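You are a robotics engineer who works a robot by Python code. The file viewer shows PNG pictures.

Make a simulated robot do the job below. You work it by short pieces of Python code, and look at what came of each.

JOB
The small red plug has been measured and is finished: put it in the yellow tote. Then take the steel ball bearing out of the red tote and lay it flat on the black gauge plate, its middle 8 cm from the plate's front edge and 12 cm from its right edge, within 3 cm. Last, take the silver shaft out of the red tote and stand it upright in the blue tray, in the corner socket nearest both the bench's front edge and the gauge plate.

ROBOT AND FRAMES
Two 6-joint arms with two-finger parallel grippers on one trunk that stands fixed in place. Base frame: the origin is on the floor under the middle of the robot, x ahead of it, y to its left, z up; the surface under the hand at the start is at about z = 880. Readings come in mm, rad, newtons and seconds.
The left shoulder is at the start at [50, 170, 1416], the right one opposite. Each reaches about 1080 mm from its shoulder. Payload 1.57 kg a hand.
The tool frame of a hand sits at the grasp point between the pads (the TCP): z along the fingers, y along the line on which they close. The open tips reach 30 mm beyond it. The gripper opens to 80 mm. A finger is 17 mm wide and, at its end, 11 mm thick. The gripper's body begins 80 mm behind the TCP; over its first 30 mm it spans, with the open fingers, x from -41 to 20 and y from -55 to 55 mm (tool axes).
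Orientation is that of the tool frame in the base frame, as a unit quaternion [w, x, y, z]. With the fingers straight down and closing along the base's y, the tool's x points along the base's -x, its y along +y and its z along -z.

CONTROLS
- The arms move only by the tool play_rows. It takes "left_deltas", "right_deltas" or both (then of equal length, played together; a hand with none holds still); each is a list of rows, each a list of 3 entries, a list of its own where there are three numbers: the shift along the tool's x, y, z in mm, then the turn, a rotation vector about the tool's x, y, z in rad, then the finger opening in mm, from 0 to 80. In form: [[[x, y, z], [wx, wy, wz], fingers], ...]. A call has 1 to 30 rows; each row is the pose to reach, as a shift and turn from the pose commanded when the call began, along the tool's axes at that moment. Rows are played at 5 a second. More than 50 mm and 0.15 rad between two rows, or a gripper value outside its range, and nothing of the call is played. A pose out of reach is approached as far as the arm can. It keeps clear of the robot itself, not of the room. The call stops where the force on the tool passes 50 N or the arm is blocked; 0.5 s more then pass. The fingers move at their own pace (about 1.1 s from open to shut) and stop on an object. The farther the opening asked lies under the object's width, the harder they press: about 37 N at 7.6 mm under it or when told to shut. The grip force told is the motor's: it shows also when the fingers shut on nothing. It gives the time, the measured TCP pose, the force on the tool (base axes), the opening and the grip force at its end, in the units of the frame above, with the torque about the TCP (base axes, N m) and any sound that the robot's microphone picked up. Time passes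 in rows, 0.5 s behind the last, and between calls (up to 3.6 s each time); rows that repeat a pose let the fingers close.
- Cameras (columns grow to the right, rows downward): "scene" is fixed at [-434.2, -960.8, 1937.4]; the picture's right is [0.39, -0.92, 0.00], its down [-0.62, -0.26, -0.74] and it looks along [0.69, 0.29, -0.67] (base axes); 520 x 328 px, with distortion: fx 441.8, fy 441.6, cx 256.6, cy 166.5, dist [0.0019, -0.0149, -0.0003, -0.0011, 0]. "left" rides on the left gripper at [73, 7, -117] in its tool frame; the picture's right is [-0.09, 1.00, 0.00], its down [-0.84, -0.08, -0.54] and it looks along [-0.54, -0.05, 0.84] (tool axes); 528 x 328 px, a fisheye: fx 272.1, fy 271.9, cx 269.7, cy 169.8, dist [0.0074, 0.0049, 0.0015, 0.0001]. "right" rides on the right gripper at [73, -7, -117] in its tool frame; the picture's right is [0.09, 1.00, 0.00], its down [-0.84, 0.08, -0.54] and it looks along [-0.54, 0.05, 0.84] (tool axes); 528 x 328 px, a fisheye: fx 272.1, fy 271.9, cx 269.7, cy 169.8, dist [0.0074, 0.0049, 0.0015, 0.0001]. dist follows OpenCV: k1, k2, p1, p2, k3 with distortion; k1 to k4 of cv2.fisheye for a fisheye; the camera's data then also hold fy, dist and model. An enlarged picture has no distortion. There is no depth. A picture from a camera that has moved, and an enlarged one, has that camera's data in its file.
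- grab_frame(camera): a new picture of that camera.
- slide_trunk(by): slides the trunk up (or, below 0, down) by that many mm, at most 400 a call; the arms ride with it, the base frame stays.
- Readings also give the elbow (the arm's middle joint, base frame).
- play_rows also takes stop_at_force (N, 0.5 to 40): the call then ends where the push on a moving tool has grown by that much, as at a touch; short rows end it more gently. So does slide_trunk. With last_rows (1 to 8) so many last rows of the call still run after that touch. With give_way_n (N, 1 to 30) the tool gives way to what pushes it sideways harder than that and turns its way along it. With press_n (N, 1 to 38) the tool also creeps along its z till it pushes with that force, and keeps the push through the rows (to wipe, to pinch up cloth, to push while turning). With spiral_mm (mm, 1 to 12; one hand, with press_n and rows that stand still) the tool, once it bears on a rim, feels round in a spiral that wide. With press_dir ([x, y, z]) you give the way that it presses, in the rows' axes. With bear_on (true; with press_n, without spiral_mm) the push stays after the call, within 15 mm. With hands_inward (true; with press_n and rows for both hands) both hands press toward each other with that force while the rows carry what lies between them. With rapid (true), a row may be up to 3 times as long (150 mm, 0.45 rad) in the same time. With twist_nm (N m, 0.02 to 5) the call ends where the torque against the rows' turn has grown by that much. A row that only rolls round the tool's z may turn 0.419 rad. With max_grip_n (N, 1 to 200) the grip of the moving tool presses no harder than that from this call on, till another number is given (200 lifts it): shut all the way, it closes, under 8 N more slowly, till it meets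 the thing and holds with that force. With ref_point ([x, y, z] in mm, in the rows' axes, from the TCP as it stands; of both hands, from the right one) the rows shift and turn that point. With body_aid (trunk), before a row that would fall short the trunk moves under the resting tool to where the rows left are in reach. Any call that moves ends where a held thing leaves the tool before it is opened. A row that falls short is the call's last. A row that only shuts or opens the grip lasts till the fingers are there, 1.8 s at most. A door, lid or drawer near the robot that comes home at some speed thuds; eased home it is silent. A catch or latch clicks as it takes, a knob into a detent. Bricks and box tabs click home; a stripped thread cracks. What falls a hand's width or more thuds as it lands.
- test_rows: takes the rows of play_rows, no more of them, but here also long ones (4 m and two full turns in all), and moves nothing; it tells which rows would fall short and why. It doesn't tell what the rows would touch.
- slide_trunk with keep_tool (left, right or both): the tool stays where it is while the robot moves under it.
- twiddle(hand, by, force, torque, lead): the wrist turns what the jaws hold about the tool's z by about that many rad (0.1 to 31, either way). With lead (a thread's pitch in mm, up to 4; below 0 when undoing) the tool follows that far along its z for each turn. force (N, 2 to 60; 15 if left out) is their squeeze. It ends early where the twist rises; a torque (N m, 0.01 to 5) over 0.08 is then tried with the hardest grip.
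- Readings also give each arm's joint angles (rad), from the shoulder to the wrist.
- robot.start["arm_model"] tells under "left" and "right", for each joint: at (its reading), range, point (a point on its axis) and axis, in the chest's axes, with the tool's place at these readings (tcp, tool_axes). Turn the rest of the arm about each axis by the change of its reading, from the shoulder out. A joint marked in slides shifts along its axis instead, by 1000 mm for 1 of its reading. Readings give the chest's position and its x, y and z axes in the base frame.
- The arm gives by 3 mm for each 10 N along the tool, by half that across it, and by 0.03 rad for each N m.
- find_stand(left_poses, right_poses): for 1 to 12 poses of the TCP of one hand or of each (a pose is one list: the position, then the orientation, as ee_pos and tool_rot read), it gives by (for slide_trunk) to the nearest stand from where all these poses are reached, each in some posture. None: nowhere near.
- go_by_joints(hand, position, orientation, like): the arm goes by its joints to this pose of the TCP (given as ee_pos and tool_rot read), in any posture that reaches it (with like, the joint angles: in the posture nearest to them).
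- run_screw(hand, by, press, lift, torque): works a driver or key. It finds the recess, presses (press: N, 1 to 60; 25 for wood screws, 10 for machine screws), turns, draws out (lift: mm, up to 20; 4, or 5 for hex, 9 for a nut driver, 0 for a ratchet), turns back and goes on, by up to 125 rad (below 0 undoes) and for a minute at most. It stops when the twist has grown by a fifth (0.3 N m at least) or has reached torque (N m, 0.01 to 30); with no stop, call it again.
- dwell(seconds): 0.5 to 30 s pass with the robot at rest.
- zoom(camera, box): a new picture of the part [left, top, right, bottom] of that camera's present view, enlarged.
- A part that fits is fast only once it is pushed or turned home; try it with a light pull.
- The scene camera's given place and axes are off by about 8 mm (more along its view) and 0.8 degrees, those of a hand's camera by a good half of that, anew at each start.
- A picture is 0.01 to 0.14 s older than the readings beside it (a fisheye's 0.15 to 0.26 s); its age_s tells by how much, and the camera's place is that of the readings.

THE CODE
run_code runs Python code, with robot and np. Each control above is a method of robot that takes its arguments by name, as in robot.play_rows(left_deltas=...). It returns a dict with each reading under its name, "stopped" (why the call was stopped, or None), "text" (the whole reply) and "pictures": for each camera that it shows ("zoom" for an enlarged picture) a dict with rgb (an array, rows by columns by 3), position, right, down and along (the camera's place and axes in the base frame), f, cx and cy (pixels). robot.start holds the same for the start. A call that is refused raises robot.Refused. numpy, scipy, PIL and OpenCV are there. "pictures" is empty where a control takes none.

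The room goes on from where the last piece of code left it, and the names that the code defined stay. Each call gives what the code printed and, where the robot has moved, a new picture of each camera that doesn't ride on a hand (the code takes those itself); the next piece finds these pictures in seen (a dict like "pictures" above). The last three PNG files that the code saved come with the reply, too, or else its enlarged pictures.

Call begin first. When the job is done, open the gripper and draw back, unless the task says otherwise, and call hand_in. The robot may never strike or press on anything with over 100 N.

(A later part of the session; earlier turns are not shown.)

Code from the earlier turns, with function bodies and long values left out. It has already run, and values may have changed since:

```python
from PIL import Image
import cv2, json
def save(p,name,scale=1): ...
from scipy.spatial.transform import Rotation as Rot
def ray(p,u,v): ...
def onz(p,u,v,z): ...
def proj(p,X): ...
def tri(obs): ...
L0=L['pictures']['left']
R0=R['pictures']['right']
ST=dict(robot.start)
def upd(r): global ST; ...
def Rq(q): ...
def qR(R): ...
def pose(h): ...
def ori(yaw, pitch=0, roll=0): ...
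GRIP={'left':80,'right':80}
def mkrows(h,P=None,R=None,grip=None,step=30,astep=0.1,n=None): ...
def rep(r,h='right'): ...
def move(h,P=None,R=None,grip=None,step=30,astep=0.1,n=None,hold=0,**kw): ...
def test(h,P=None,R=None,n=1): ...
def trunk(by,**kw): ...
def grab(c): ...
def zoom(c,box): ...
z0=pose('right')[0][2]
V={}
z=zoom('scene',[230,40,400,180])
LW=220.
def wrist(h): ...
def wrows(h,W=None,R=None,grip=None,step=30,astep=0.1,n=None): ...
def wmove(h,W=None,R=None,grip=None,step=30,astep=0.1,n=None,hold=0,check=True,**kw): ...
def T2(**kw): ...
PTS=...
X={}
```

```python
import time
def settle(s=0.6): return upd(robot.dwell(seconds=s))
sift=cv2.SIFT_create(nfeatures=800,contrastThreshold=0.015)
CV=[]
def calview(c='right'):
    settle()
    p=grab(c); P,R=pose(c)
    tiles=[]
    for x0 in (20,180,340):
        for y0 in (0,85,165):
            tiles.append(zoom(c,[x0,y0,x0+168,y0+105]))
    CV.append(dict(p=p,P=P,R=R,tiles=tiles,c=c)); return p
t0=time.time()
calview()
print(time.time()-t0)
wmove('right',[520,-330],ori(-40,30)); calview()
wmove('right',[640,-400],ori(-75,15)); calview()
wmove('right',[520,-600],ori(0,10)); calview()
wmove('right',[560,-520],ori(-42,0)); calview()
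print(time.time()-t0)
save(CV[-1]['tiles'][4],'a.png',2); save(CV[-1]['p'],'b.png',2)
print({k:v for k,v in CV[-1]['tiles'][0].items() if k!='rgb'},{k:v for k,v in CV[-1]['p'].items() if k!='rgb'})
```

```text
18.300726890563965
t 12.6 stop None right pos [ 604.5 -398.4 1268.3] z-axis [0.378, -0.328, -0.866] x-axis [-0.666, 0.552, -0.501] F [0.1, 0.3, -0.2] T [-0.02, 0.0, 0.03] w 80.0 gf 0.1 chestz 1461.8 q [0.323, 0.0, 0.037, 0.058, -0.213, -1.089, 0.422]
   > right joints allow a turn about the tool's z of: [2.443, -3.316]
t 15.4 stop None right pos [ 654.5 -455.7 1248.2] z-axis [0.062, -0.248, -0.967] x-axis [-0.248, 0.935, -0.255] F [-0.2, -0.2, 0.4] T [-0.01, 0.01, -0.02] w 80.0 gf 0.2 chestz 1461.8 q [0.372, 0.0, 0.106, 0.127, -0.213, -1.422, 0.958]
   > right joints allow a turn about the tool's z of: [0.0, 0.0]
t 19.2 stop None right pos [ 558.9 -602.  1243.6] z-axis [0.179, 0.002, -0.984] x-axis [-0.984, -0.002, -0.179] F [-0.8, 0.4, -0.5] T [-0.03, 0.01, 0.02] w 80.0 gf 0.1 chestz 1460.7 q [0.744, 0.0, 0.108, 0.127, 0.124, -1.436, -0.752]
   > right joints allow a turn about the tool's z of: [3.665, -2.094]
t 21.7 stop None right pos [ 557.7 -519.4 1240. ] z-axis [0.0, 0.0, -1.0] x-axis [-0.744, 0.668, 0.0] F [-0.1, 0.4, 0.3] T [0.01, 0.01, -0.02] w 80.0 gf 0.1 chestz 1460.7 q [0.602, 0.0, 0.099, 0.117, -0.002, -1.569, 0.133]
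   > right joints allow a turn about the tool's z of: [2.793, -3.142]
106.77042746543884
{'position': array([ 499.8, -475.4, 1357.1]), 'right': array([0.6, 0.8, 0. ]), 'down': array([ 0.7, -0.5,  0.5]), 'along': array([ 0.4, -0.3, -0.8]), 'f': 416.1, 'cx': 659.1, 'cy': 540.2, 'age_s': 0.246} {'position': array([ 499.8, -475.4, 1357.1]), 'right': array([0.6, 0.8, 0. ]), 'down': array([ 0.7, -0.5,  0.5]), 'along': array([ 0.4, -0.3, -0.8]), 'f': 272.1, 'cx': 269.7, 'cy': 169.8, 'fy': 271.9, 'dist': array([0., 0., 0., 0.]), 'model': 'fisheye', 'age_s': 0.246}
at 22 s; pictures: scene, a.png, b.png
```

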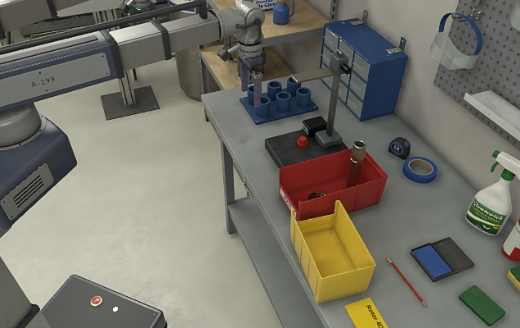

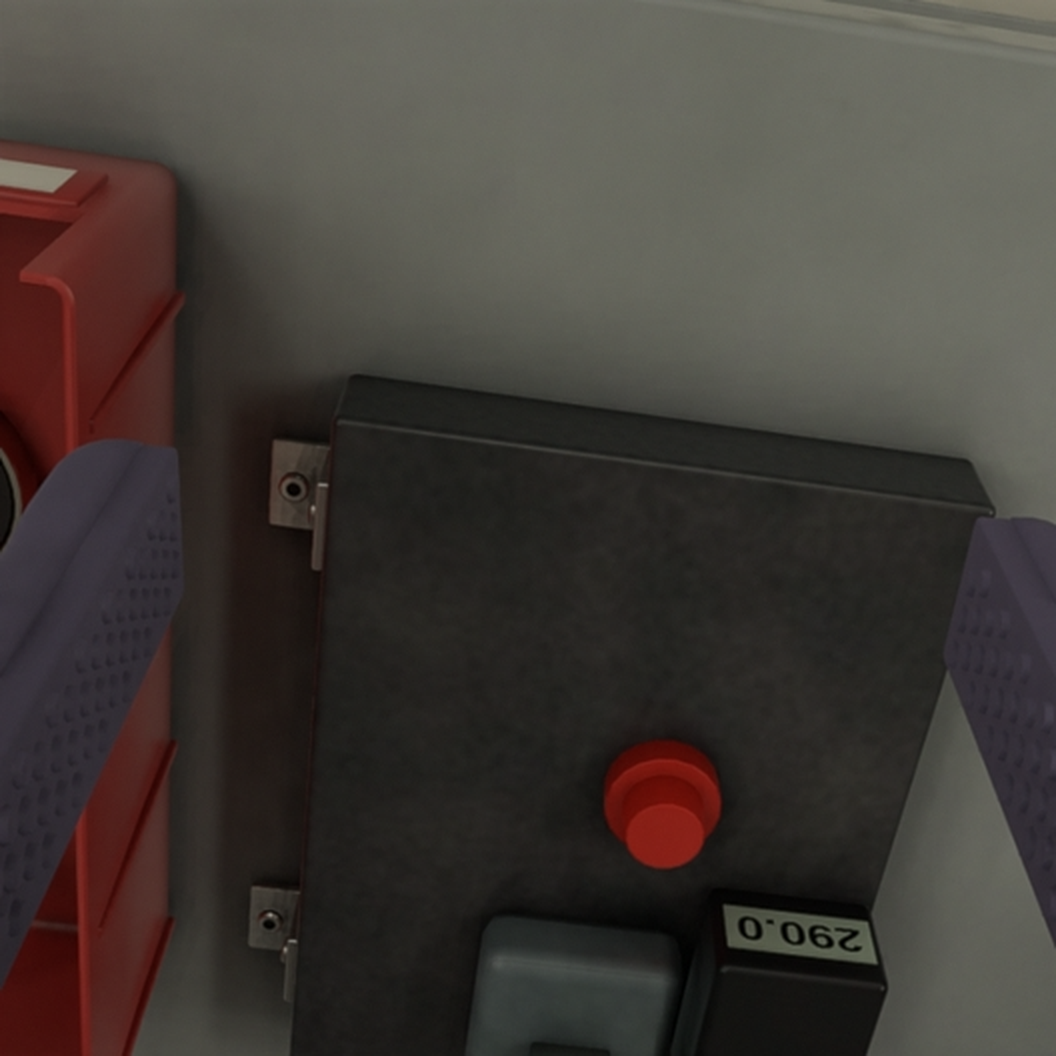

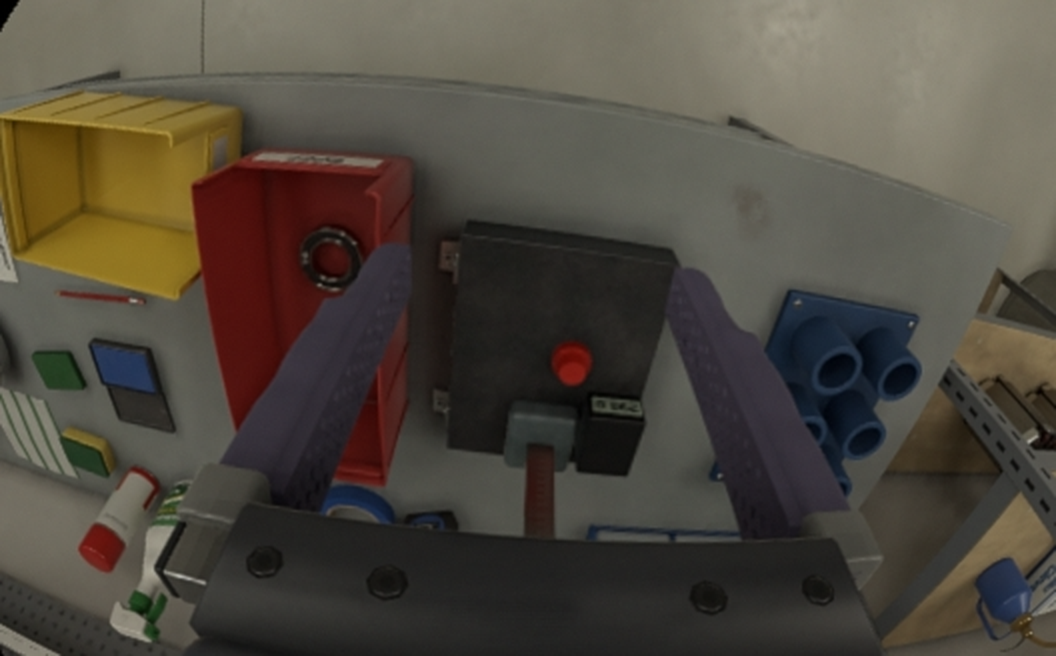

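```python
from scipy.optimize import least_squares
np.set_printoptions(precision=2,suppress=True)
gm=np.zeros((656,1056),np.uint8)
for poly in [[(370,235),(420,235),(420,310),(335,505),(735,530),(658,310),(668,258),(715,258),(765,330),(850,500),(890,540),(900,656),(170,656),(145,570),(175,470),(225,440),(310,300)]]:
    cv2.fillPoly(gm,[np.array(poly)],1)
clahe=cv2.createCLAHE(2.0,(4,4))
def feats(v):
    D=[];Ds=[]
    for t in v['tiles']:
        g=clahe.apply(cv2.cvtColor(t['rgb'],cv2.COLOR_RGB2GRAY))
        kp,de=sift.detectAndCompute(g,None)
        if de is None: continue
        for k,d in zip(kp,de):
            o,r=ray(t,k.pt[0],k.pt[1]); u=proj(v['p'],o+r*500)*2
            if not(0<=u[0]<1055 and 0<=u[1]<655) or gm[int(u[1]),int(u[0])]: continue
            if k.size>14: continue
            D.append(r);Ds.append(np.sqrt(d/d.sum()))
    v['rays']=np.array(D); v['des']=np.array(Ds,np.float32)
for v in CV: feats(v); print(len(v['rays']))
def matchv(i,j,tol=0.02):
    a,b=CV[i],CV[j]; base=b['p']['position']-a['p']['position']
    n=np.cross(a['rays'],base); n/=np.linalg.norm(n,axis=1)[:,None]
    ep=np.abs(n@b['rays'].T)
    dd=np.sqrt(np.maximum(0,2-2*a['des']@b['des'].T)); dd[ep>tol]=9
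    out=[]
    for k in range(len(dd)):
        m=np.argmin(dd[k]); 
        if dd[k,m]>0.42: continue
        far=(b['rays']@b['rays'][m])<np.cos(0.01)
        if dd[k,m]<0.75*dd[k][far].min(): out.append((i,k,j,m))
    return out
M=[]
for i in range(len(CV)):
    for j in range(i+1,len(CV)):
        m=matchv(i,j); print(i,j,len(m)); M+=m
def camfix(v,x):
    Rw=v['R']*Rot.from_rotvec(x[:3])*v['R'].inv()
    return v['p']['position']+v['R'].apply(x[3:6]),Rw
def resid(x,M,prior=True):
    cs=[camfix(v,x) for v in CV]; rr=[c[1].apply(v['rays']) for c,v in zip(cs,CV)]
    a=np.array([rr[i][k] for i,k,j,m in M]); b=np.array([rr[j][m] for i,k,j,m in M])
    base=np.array([cs[j][0]-cs[i][0] for i,k,j,m in M]); base/=np.linalg.norm(base,axis=1)[:,None]
    e=np.sum(np.cross(a,base)*b,1)/np.sqrt(np.sum(np.cross(a,base)**2,1)+np.sum(np.cross(b,base)**2,1))
    e=e/0.001
    return np.r_[e,x[:3]/0.006,x[3:6]/3] if prior else e
print(np.median(np.abs(resid(np.zeros(6),M,False))))
s=least_squares(resid,np.zeros(6),args=(M,),loss='cauchy',x_scale=[.01]*3+[5]*3)
print(np.degrees(s.x[:3]),s.x[3:],np.median(np.abs(resid(s.x,M,False))))
e=resid(s.x,M,False)
for i in range(5):
    for j in range(i+1,5):
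        ee=[q for q,m in zip(e,M) if m[0]==i and m[2]==j]
        if ee: print(i,j,len(ee),round(np.median(ee),2),round(np.median(np.abs(ee)),2))
```

```text
4432
4830
3582
3176
3211
0 1 888
0 2 248
0 3 404
0 4 507
1 2 521
1 3 169
1 4 460
2 3 206
2 4 318
3 4 304
2.808711167498243
[0.57 0.41 0.26] [ 0.15  0.4  -2.58] 1.0704757869998154
0 1 888 -0.0 0.49
0 2 248 -0.9 1.56
0 3 404 0.44 0.79
0 4 507 -1.8 2.14
1 2 521 0.46 0.77
1 3 169 1.13 2.35
1 4 460 -0.43 0.87
2 3 206 -0.94 1.59
2 4 318 -0.59 1.09
3 4 304 0.73 1.22
at 22 s; pictures: none, as the robot has not moved
```

```python
XC={'right':s.x.copy(),'left':np.zeros(6)}
def fix(p,R,x):
    q=dict(p); Rw=R*Rot.from_rotvec(x[:3])*R.inv()
    q['position']=p['position']+R.apply(x[3:6])
    for k in('right','down','along'): q[k]=Rw.apply(p[k])
    return q
v=CV[-1]; t=v['tiles'][4]
for nm,tt in (('raw',t),('fix',fix(t,v['R'],XC['right']))):
    print(nm,[ (proj(tt,v['P']+v['R'].apply([x,y,30]))*2+0.5).round(0).tolist() for y in(-40,40) for x in (8.5,-8.5)])
def rect(p,C,ex,ey,w,h,res):
    # orthographic resample of picture list on a plane
    pass
def bestview(v,Xw,half=60,size=500):
    # virtual pinhole view toward Xw from best tile
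    best=None
    for t in v['tiles']:
        tt=fix(t,v['R'],XC[v['c']]); u=proj(tt,Xw); H,W=t['rgb'].shape[:2]
        if (np.array(Xw)-tt['position'])@tt['along']<=0: continue
        m=min(u[0],u[1],W-u[0],H-u[1])
        if best is None or m>best[0]: best=(m,tt,u)
    m,tt,u=best
    return crop(tt,u,half,size)
def crop(tt,u,half,size=500):
    k=size/(2*half); x0=u[0]-half; y0=u[1]-half
    A=np.array([[k,0,-k*x0],[0,k,-k*y0]])
    q=dict(tt); q['rgb']=cv2.warpAffine(tt['rgb'],A,(size,size),flags=cv2.INTER_CUBIC)
    q['f']=tt['f']*k; q['cx']=(tt['cx']-x0)*k; q['cy']=(tt['cy']-y0)*k
    if 'fy' in q: q['fy']=tt['fy']*k
    return q
def gam(a,g=0.7): return (255*(a/255.)**g).astype(np.uint8)
def sheet(ps,name,cols=3,g=0.7):
    ims=[gam(p['rgb'] if isinstance(p,dict) else p,g) for p in ps]
    while len(ims)%cols: ims.append(np.zeros_like(ims[0]))
    Image.fromarray(np.vstack([np.hstack(ims[i:i+cols]) for i in range(0,len(ims),cols)])).save(name)
PV=[bestview(v,[766,-633,925],50,400) for v in CV]; sheet(PV,'a.png')
BV=[bestview(v,[550,-770,885],70,400) for v in CV]; sheet(BV,'b.png')
SV=[bestview(v,[922,-413,935],80,400) for v in CV]; sheet(SV,'z.png')
```

```text
raw [[162.0, 439.0], [169.0, 593.0], [967.0, 509.0], [930.0, 655.0]]
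fix [[181.0, 444.0], [188.0, 596.0], [974.0, 512.0], [939.0, 657.0]]
at 22 s; pictures: a.png, b.png, z.png
```

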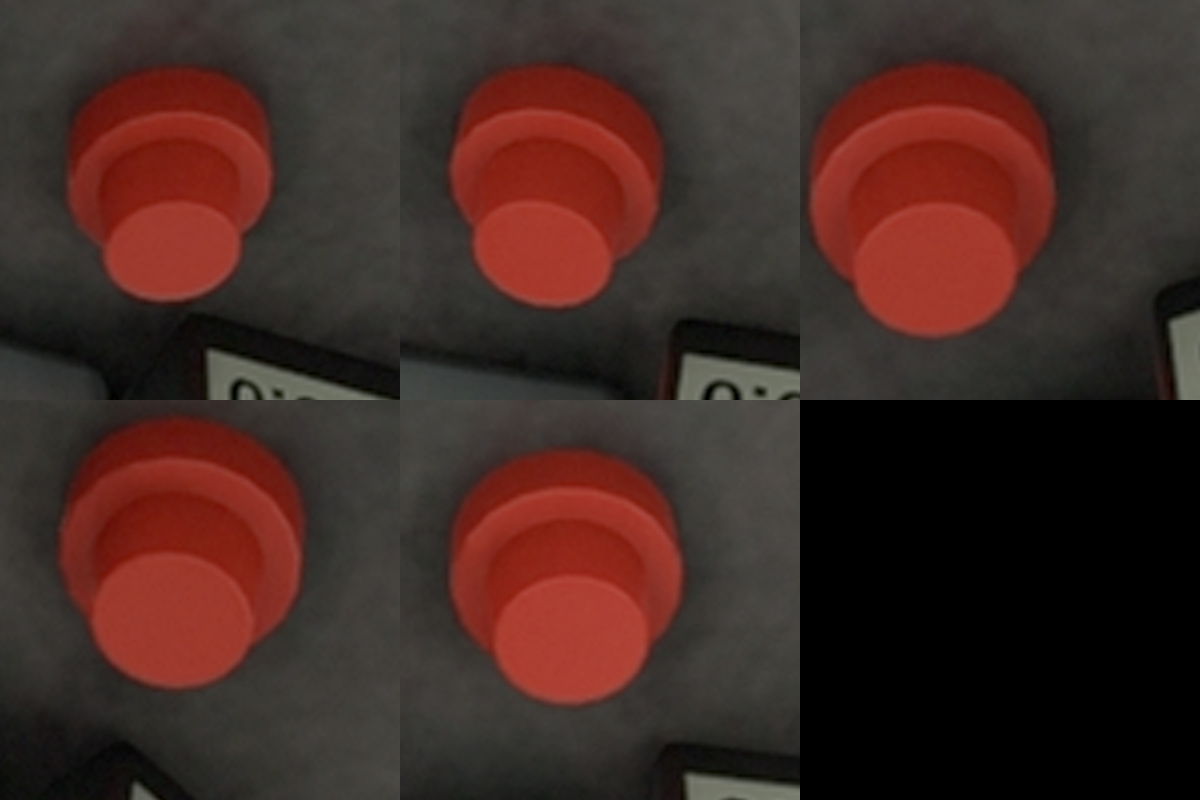

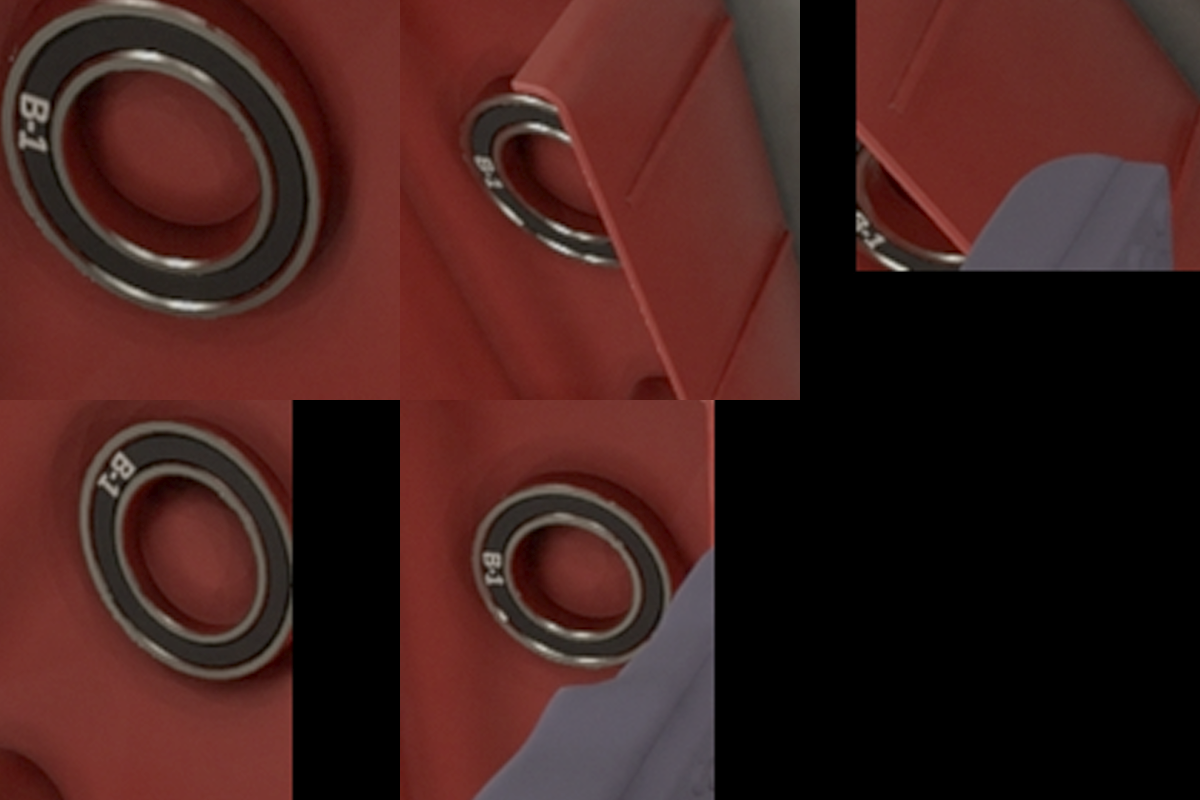

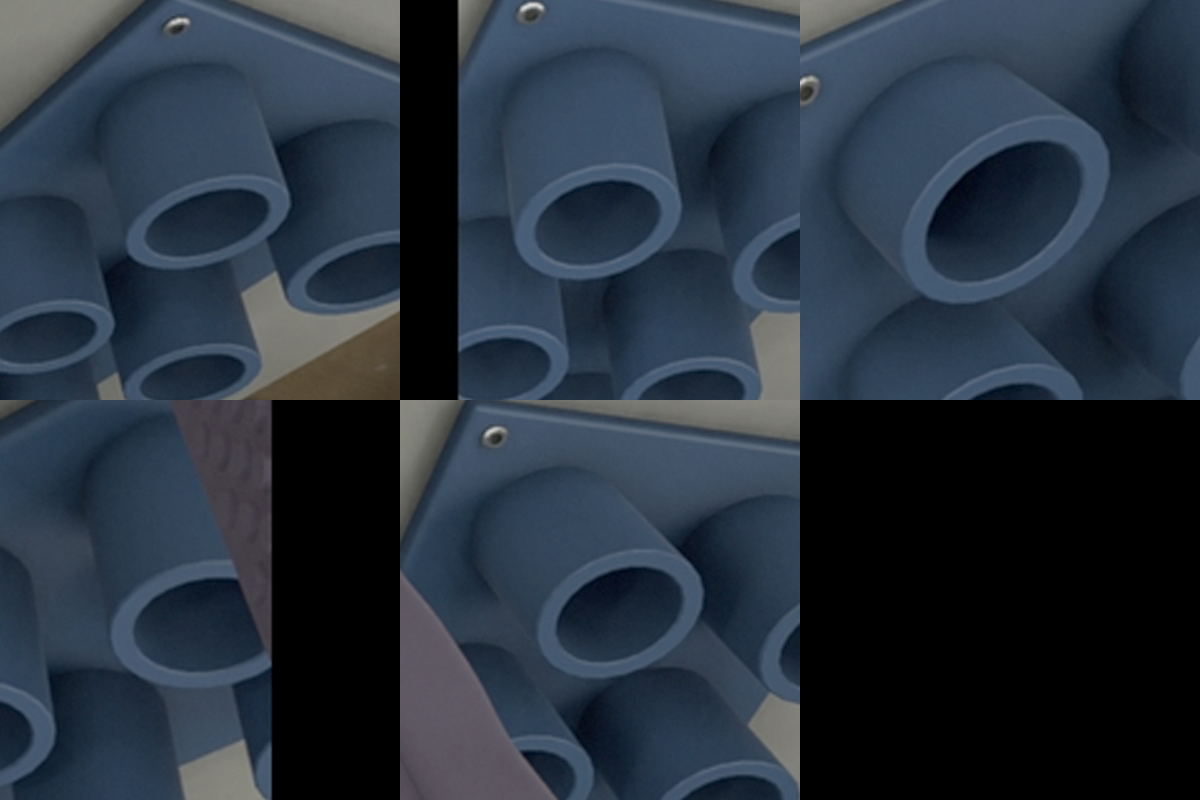

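```python
def TS(ps,pts,size=400,cols=3):
    obs=[]
    for (x,y) in pts:
        i=int(y//size)*cols+int(x//size); obs.append((ps[i],x%size,y%size))
    return tri(obs)
def pk(ps,x,y,z,size=400,cols=3):
    i=int(y//size)*cols+int(x//size); return onz(ps[i],x%size,y%size,z)
plug,e=TS(PV,[(173,251),(543,254),(935,270),(173,620),(571,639)]); print('plug top',plug,e)
print('knob d',np.linalg.norm(pk(PV,495,639,plug[2])-pk(PV,648,639,plug[2])),'flange d',np.linalg.norm(pk(PV,451,575,plug[2]-16)-pk(PV,683,575,plug[2]-16)))
bear,e=TS(BV,[(163,160),(190,551),(573,576)]); print('bearing',bear,e)
print('OD',np.linalg.norm(pk(BV,472,565,bear[2])-pk(BV,673,588,bear[2])),'ID',np.linalg.norm(pk(BV,513,568,bear[2])-pk(BV,634,584,bear[2])))
sock,e=TS(SV,[(208,221),(598,222),(1005,210),(619,613)]); print('sock',sock,e)
print('ID',np.linalg.norm(pk(SV,535,232,sock[2])-pk(SV,661,212,sock[2])),'OD',np.linalg.norm(pk(SV,516,236,sock[2])-pk(SV,681,208,sock[2])))
print('screw',TS(SV,[(177,26),(531,14),(807,91),(495,437)]))
idx=[0,1,4]
CVs=[bestview(CV[i],P,45,300) for P in (X['plateFR'],X['plateFL'],X['plateBR']) for i in (0,1,2,4)]
sheet(CVs,'a.png',4,0.6)
TV=[bestview(CV[i],P,130,400) for P in ([714,-610,1207],[627,-852,1087]) for i in (0,1,2)]
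sheet(TV,'b.png',3,0.6)
```

```text
plug top [ 756.14 -635.23  945.47] [0.7, 0.6, 1.0, 0.9, 1.8]
knob d 24.70874630540765 flange d 38.40196239808625
bearing [ 537.32 -769.29  888.42] [0.8, 1.2, 0.9]
OD 69.2926907377454 ID 41.63669556637324
sock [ 914.02 -412.98  952.48] [1.1, 0.5, 0.7, 1.1]
ID 45.073872180073685 OD 59.01255781840727
screw (array([ 860.61, -413.79,  892.26]), [1.2, 0.6, 0.6, 1.3])
at 22 s; pictures: a.png, b.png
```

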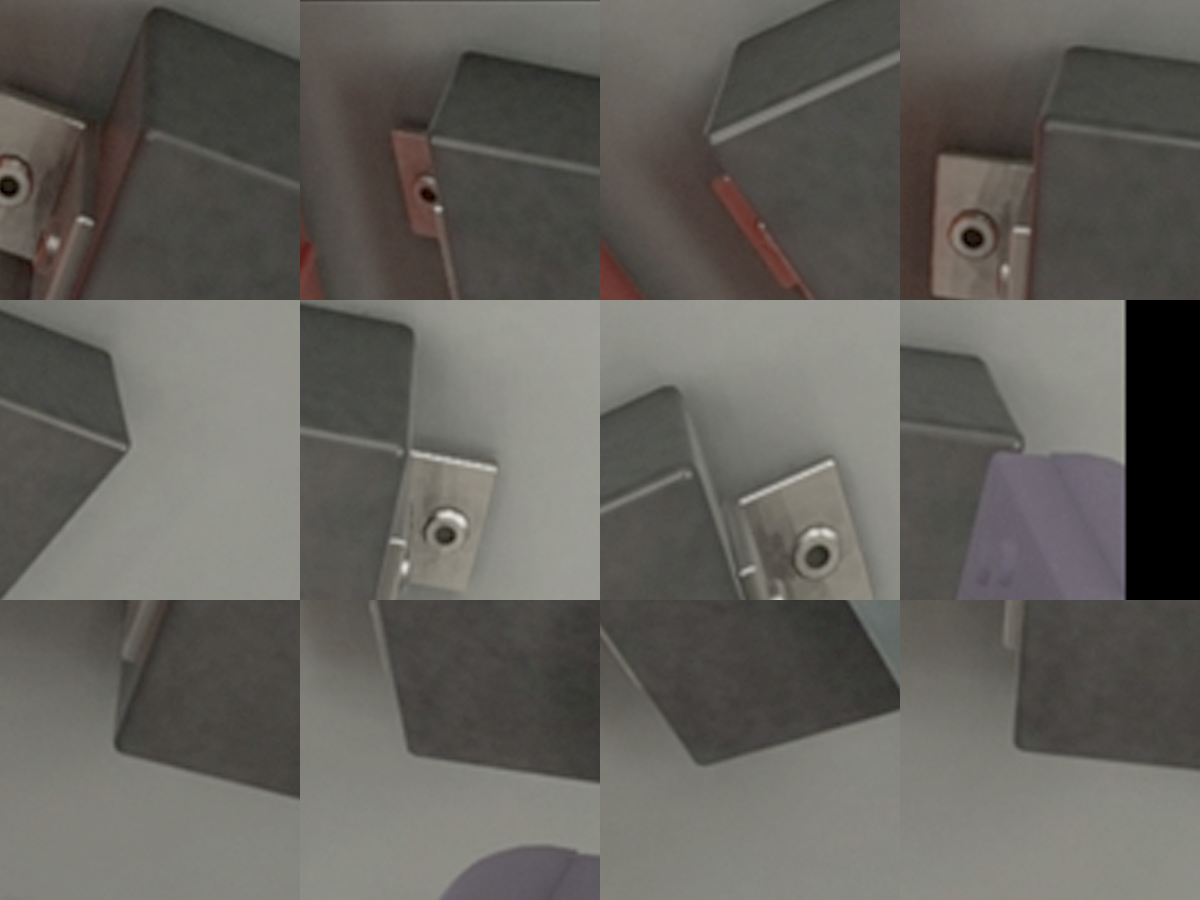

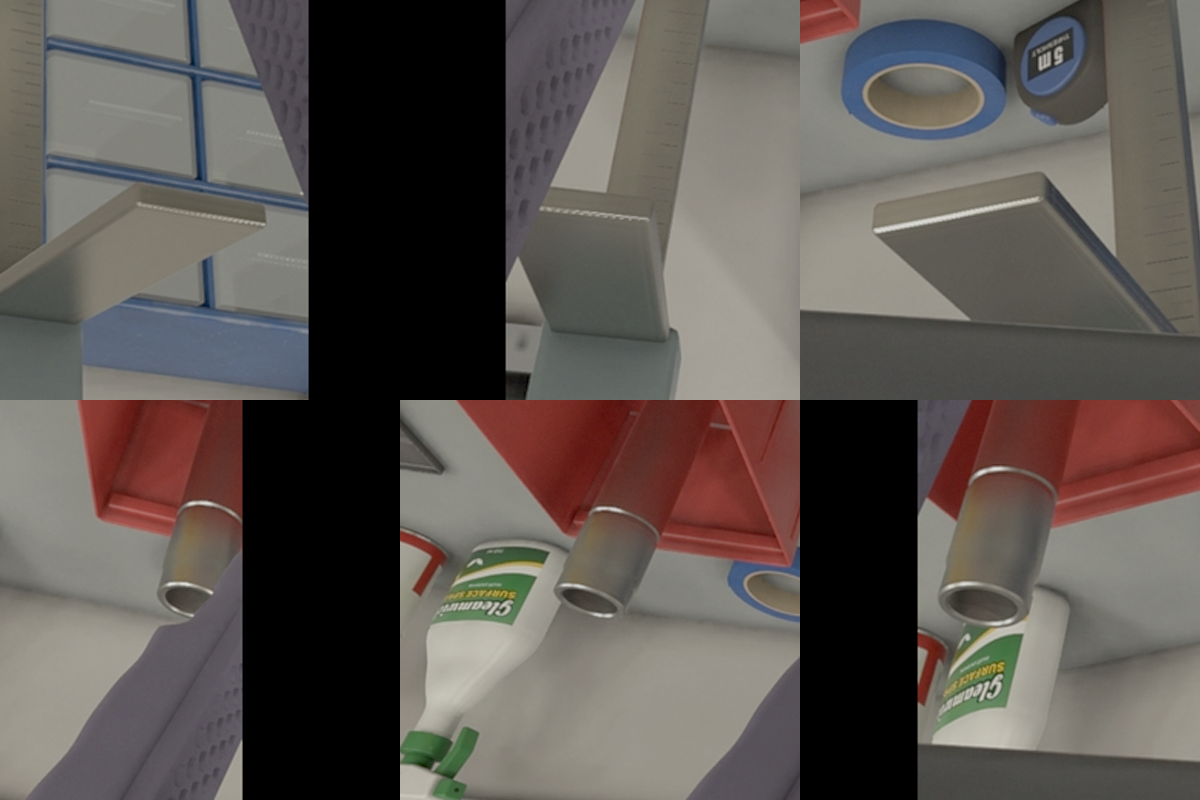

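```python
FR,e=TS(CVs,[(144,134),(431,137),(709,137),(1042,123)],300,4); print('FR',FR,e)
FL,e=TS(CVs,[(129,447),(405,455),(692,474),(1023,446)],300,4); print('FL',FL,e)
BR,e=TS(CVs,[(116,751),(411,753),(700,768),(1016,749)],300,4); print('BR',BR,e)
print('FR bottom',TS(CVs,[(153,6),(466,50),(740,42),(1068,45)],300,4))
print(np.linalg.norm(FL-FR),np.linalg.norm(BR-FR))
A=(FL-FR)*[1,1,0]; A/=np.linalg.norm(A); B=(BR-FR)*[1,1,0]; B/=np.linalg.norm(B); print(A,B,A@B,np.degrees(np.arctan2(B[1],B[0])))
B=B+np.array([A[1],-A[0],0]); B/=np.linalg.norm(B); A=np.array([-B[1],B[0],0]); YB=np.degrees(np.arctan2(B[1],B[0])); print(YB)
def ab(P): P=np.array(P,float); d=P-FR; return np.array([d@A,d@B,P[2]])
def W(a,b,z=0): return np.r_[(FR+a*A+b*B)[:2],z]
tipR,e=TS(TV,[(138,203),(875,233)]); print('tipR',tipR,ab(tipR),e)
tipL,e=TS(TV,[(265,226),(648,218),(1040,198)]); print('tipL',tipL,ab(tipL),e)
print('tipL under',TS(TV,[(265,206),(652,200),(1043,174)]))
shaft,e=TS(TV,[(191,600),(592,600),(985,604)]); print('shaft',shaft,ab(shaft),e)
print('shaft d',np.linalg.norm(pk(TV,940,596,shaft[2])-pk(TV,1030,612,shaft[2])), 'body d',np.linalg.norm(pk(TV,969,478,shaft[2]-55)-pk(TV,1058,495,shaft[2]-55)))
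for n,P in dict(plug=plug,bear=bear,sock=sock).items(): print(n,ab(P))
for i in range(5): V['k%d'%i]=fix(CV[i]['p'],CV[i]['R'],XC['right'])
save(V['k0'],'a.png',2); save(V['k3'],'b.png',2); save(V['k2'],'z.png',2)
```

```text
FR [ 594.96 -637.63  915.38] [1.5, 0.6, 1.3, 1.2]
FL [ 734.56 -497.65  917.41] [1.3, 0.7, 0.8, 1.6]
BR [ 776.5  -819.34  917.22] [1.1, 0.7, 1.1, 1.5]
FR bottom (array([ 594.45, -636.9 ,  878.48]), [1.3, 0.8, 1.1, 1.1])
197.70573932467815 256.8621450131931
[0.71 0.71 0.  ] [ 0.71 -0.71  0.  ] -0.0018627910535799694 -45.02844148147169
-44.975076417866525
tipR [ 687.14 -621.44 1215.57] [  76.6    53.76 1215.57] [0.1, 0.1]
tipL [ 717.02 -591.18 1215.37] [ 119.12   53.51 1215.37] [1.0, 0.6, 0.6]
tipL under (array([ 717.44, -590.95, 1209.41]), [0.5, 0.2, 0.4])
shaft [ 622.25 -853.   1089.41] [-133.07  171.53 1089.41] [0.5, 1.3, 0.9]
shaft d 37.8713691978465 body d 39.88292892683701
plug [115.62 112.32 945.47]
bear [-133.88   52.28  888.42]
sock [384.43  66.92 952.48]
at 22 s; pictures: a.png, b.png, z.png
```

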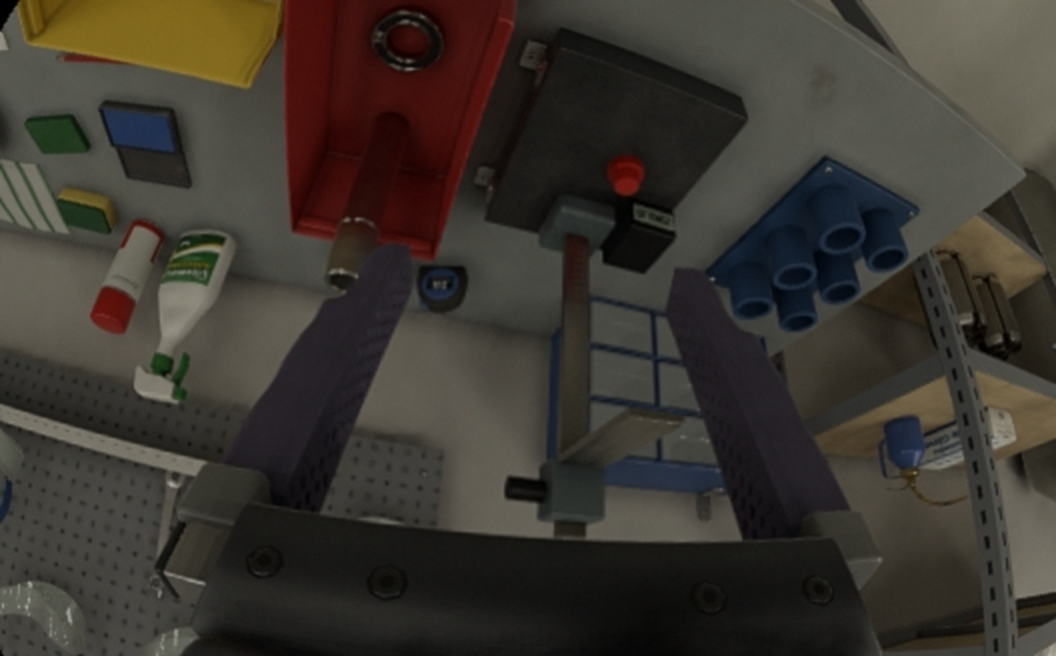

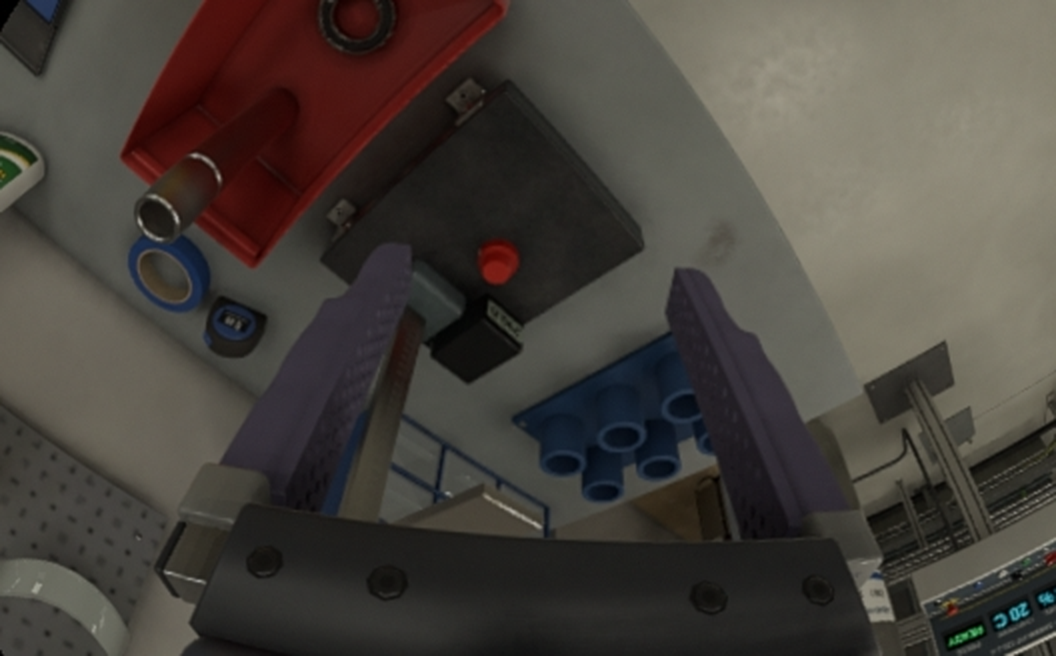

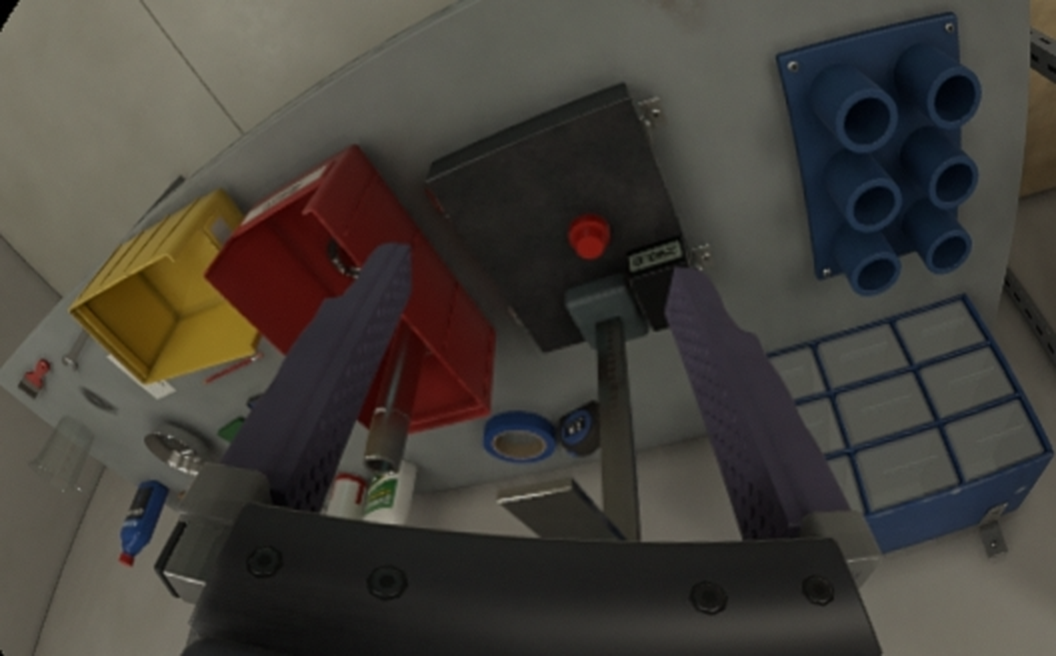

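```python
def look(c='right',box=None):
    P,R=pose(c)
    p=grab(c) if box is None else zoom(c,box)
    return fix(p,R,XC[c])
wmove('right',W(-200,-110),ori(-45,0)); settle()
V['e']=look(); V['ez']=look(box=[110,10,430,270]); save(V['e'],'a.png',2)
wmove('right',W(-380,-110),ori(-45,0)); settle()
V['f']=look(); V['fz']=look(box=[110,10,430,270]); save(V['f'],'b.png',2)
```

```text
t 24.6 stop None right pos [ 376.3 -701.3 1239.2] z-axis [-0.003, -0.001, -1.0] x-axis [-0.708, 0.706, 0.001] F [0.3, -0.7, -0.8] T [0.0, 0.02, -0.01] w 80.0 gf 0.2 chestz 1460.7 q [1.019, 0.0, 0.103, 0.12, -0.002, -1.571, -0.236]
   > right joints allow a turn about the tool's z of: [0.0, 0.0]
t 26.7 stop None right pos [ 297.7 -779.3 1239.6] z-axis [-0.004, 0.002, -1.0] x-axis [-0.708, 0.706, 0.004] F [0.0, 0.4, 0.5] T [0.01, 0.02, -0.01] w 80.0 gf 0.0 chestz 1460.7 q [1.185, 0.0, 0.119, 0.136, 0.0, -1.571, -0.4]
   > right hand out of reach, approached as far as the arm can: row 5 (row 5: the arm can't take that pose from this posture; short by 17.0 mm and 0.0 rad)
   > right joints allow a turn about the tool's z of: [3.316, -2.618]
at 27 s; pictures: scene, a.png, b.png
```

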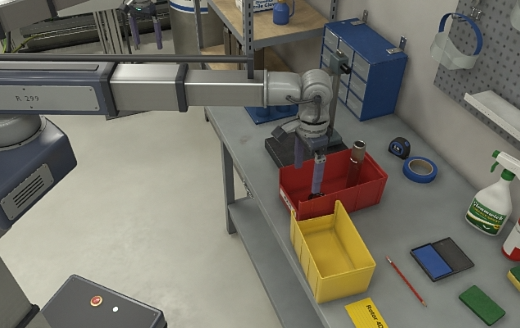

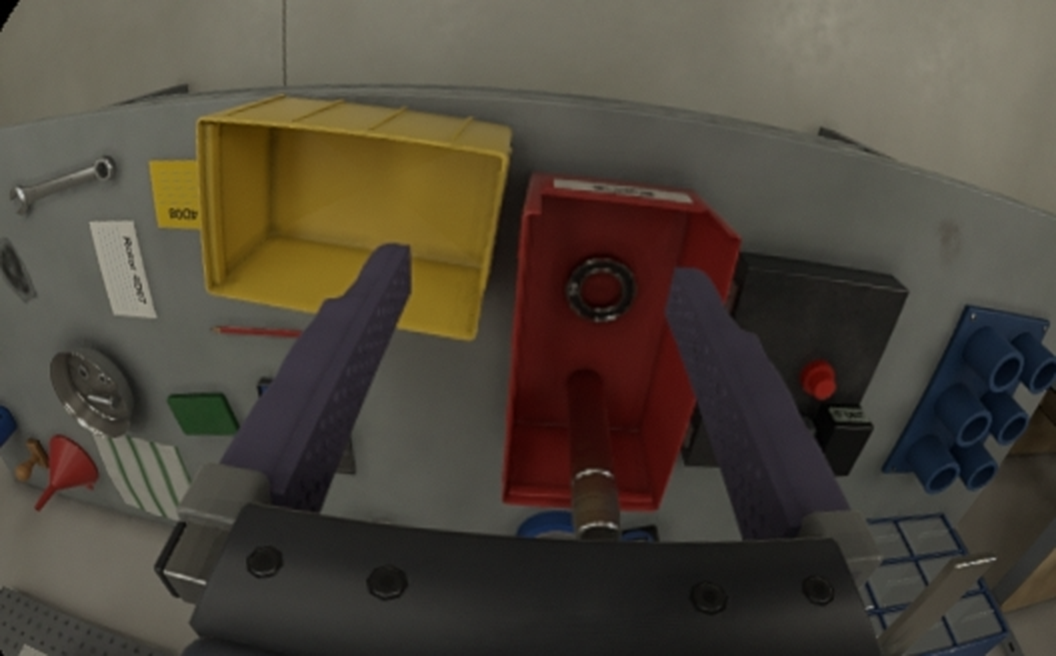

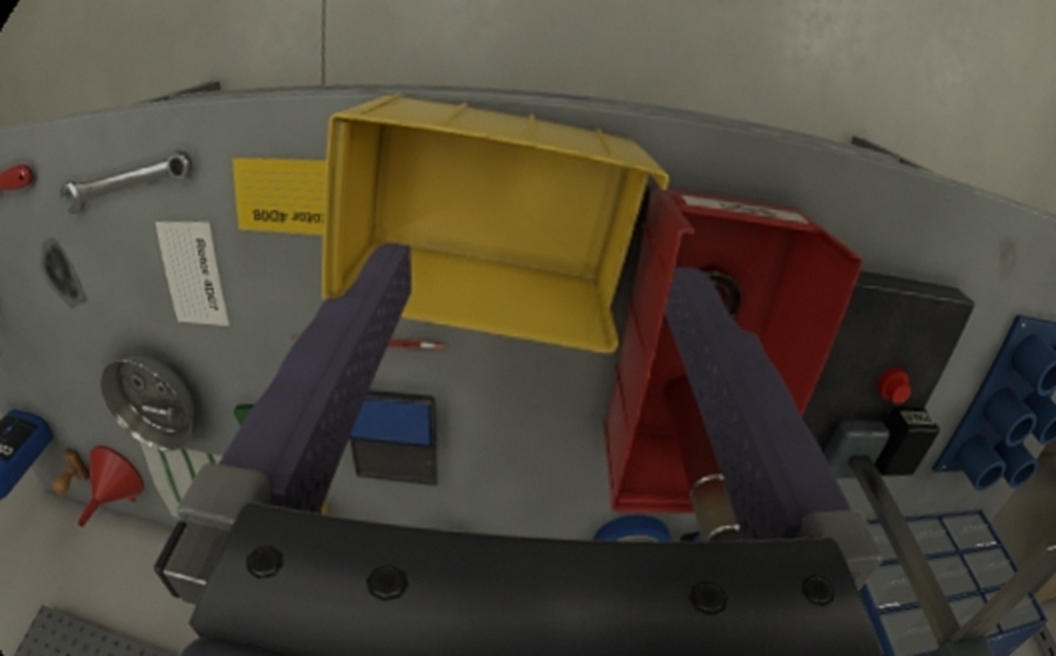

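```python
def wtest(h,Wp=None,R=None,n=None):
    t=robot.test_rows(**{h+'_deltas':wrows(h,Wp,R,n=n)})['text']; print(t); return t
wtest('right',W(-380,-110),ori(-45,0))
wtest('right',W(-380,-50),ori(-45,0))
wtest('right',W(-450,-50),ori(-45,0))
print(ST['left_joint angles'],ST['left_ee_pos'],ST['left_ft_force'],ST['right_ft_force'])
P2=dict(
 yel_FR_top=dict(e=(198,119),f=(330,116),k4=(1,118)),
 yel_BR_top=dict(e=(207,291),f=(324,297),k4=(14,258)),
 yel_BL_top=dict(e=(475,340),f=(617,353),k4=(178,298),k0=(247,87)),
 yel_FL_top=dict(e=(508,153),f=(669,176),k4=(172,137)),
 yel_floor_BR=dict(e=(270,235),k4=(83,210)),
 red_FR_top=dict(e=(524,212),f=(679,229),k4=(194,184),k2=(205,274)),
 red_FL_top=dict(e=(741,239),f=(861,260),k4=(381,192),k2=(315,210)),
 red_BR_top=dict(e=(502,500),f=(613,511),k0=(292,233),k3=(121,156)),
 red_BL_top=dict(e=(660,509),k0=(437,258),k3=(255,267),k4=(388,484),k2=(490,415)),
 red_lowfront_R=dict(e=(541,194),k4=(239,167)),
 disp_FR=dict(k4=(586,418),k0=(630,225),k2=(632,275)),
)
for k,v in P2.items():
    X[k],e=tri(T2(**v)); print(k,ab(X[k]),e)
save(V['ez'],'a.png',2); save(V['fz'],'b.png',2)
```

```text
every row is in reach
every row is in reach
every row is in reach
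[-0.335, 0.0, 0.129, 0.176, -0.002, -1.571, 0.335] [715.7, -63.4, 1239.6] [-0.2, -0.5, 0.1] [0.8, 0.0, -0.2]
yel_FR_top [-467.14 -120.38  983.81] [2.2, 1.6, 1.8]
yel_BR_top [-477.5    24.03  995.65] [1.2, 3.3, 2.7]
yel_BL_top [-241.09   44.39 1005.91] [1.2, 0.8, 2.1, 3.1]
yel_FL_top [-224.97  -98.21 1000.01] [2.0, 0.5, 2.3]
yel_floor_BR [-468.2    18.    883.28] [0.4, 0.4]
red_FR_top [-210.21  -58.76  998.12] [0.5, 1.4, 1.8, 0.9]
red_FL_top [ -51.76  -58.65 1000.6 ] [1.5, 1.0, 2.8, 1.2]
red_BR_top [-210.67  231.6  1006.35] [1.5, 0.7, 1.3, 0.9]
red_BL_top [ -52.    232.36 1004.39] [1.7, 2.1, 3.2, 3.3, 2.2]
red_lowfront_R [-198.81  -55.3   941.25] [0.1, 0.1]
disp_FR [139.33 155.78 952.61] [1.7, 2.6, 3.9]
at 27 s; pictures: scene, a.png, b.png
```

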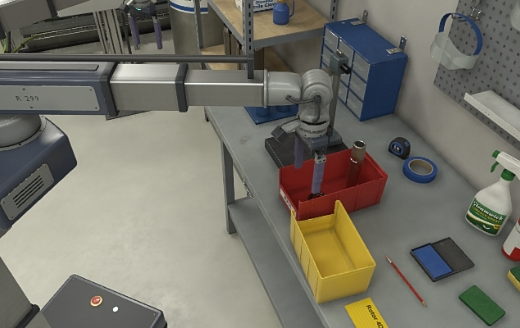

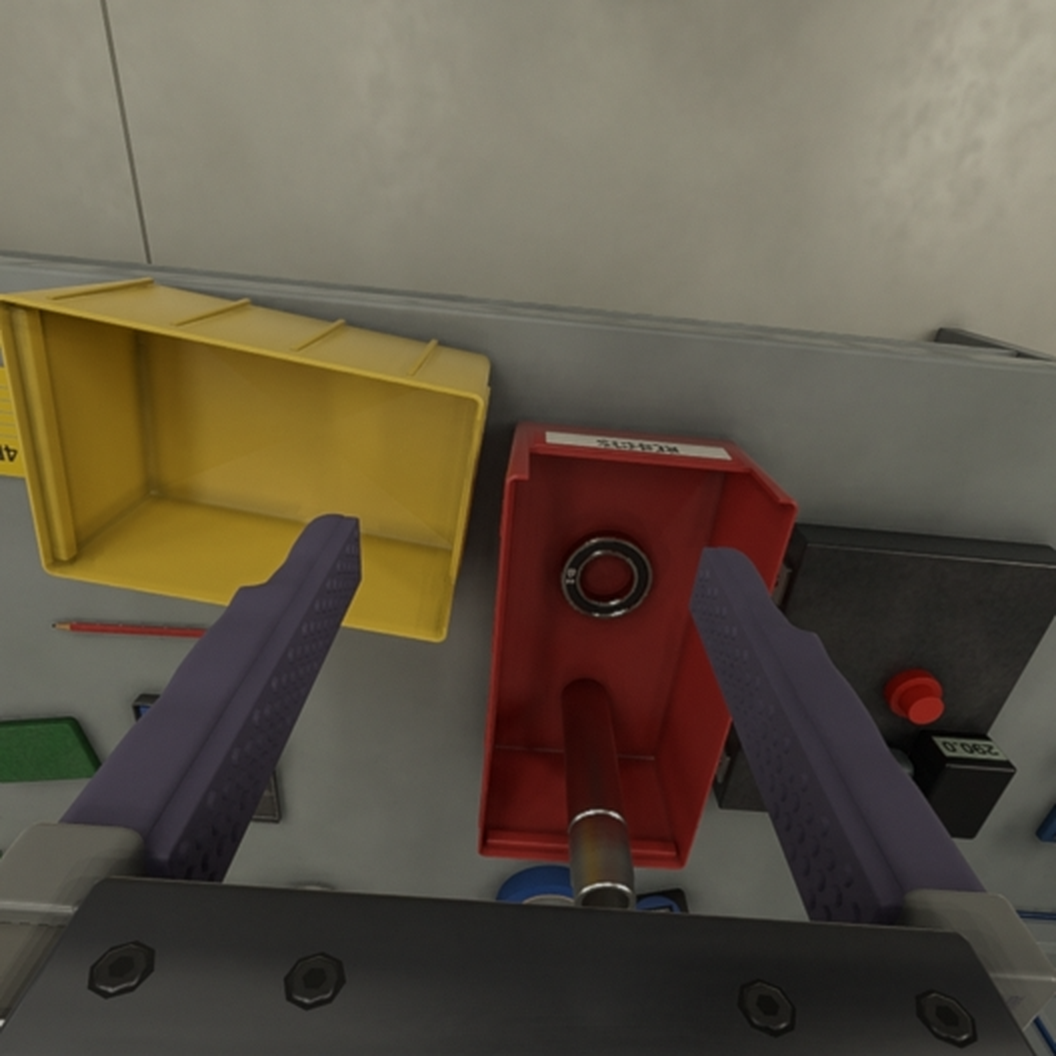

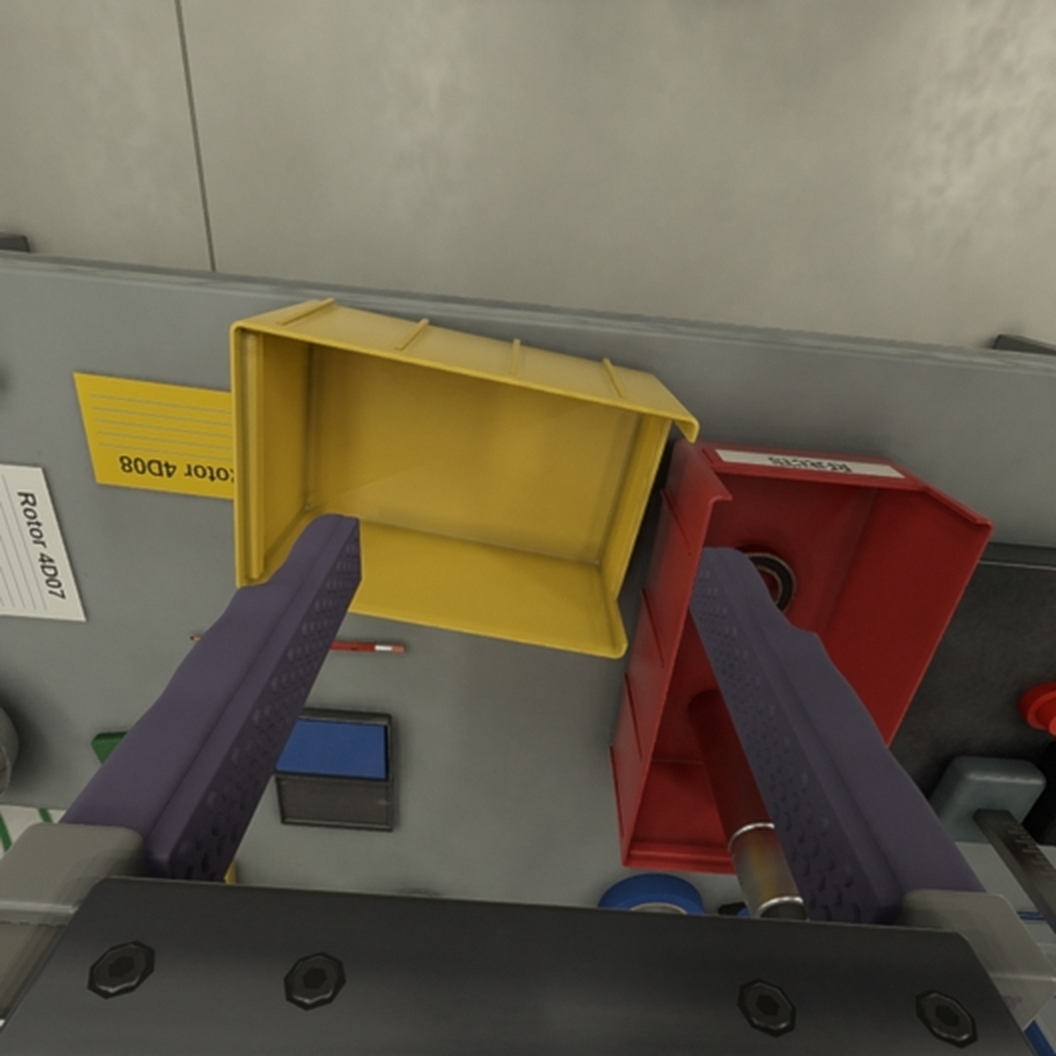

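```python
wmove('right',W(115.6,-150),ori(-45,25),grip=62)
wmove('left',[720,60],ori(-85,40))
settle()
print(ab(pose('right')[0]),ab(wrist('right')))
save(look('left'),'a.png',2); save(look('right'),'b.png',2)
```

```text
NOT PLAYED: right hand would fall short: row 14, 15, 16, 17, 18 (row 14: the arm can't take that pose from this posture; short by 12.0 mm and 0.017 rad; no clear posture reaches the last pose from here; with body_aid the robot looks for a place from which the rows are in reach)
t 31.2 stop None left pos [ 732.4  -80.4 1291. ] z-axis [0.059, -0.644, -0.763] x-axis [-0.067, 0.76, -0.647] F [0.4, -1.5, 0.5] T [-0.03, 0.01, 0.02] w 79.9 gf 0.1 chestz 1461.0 q [-0.159, 0.0, 0.117, 0.161, 0.689, -1.41, -1.382]
   > left joints allow a turn about the tool's z of: [1.571, -4.363]
[-309.19 -111.14 1238.5 ] [-308.86 -110.33 1458.5 ]
at 32 s; pictures: scene, a.png, b.png
```

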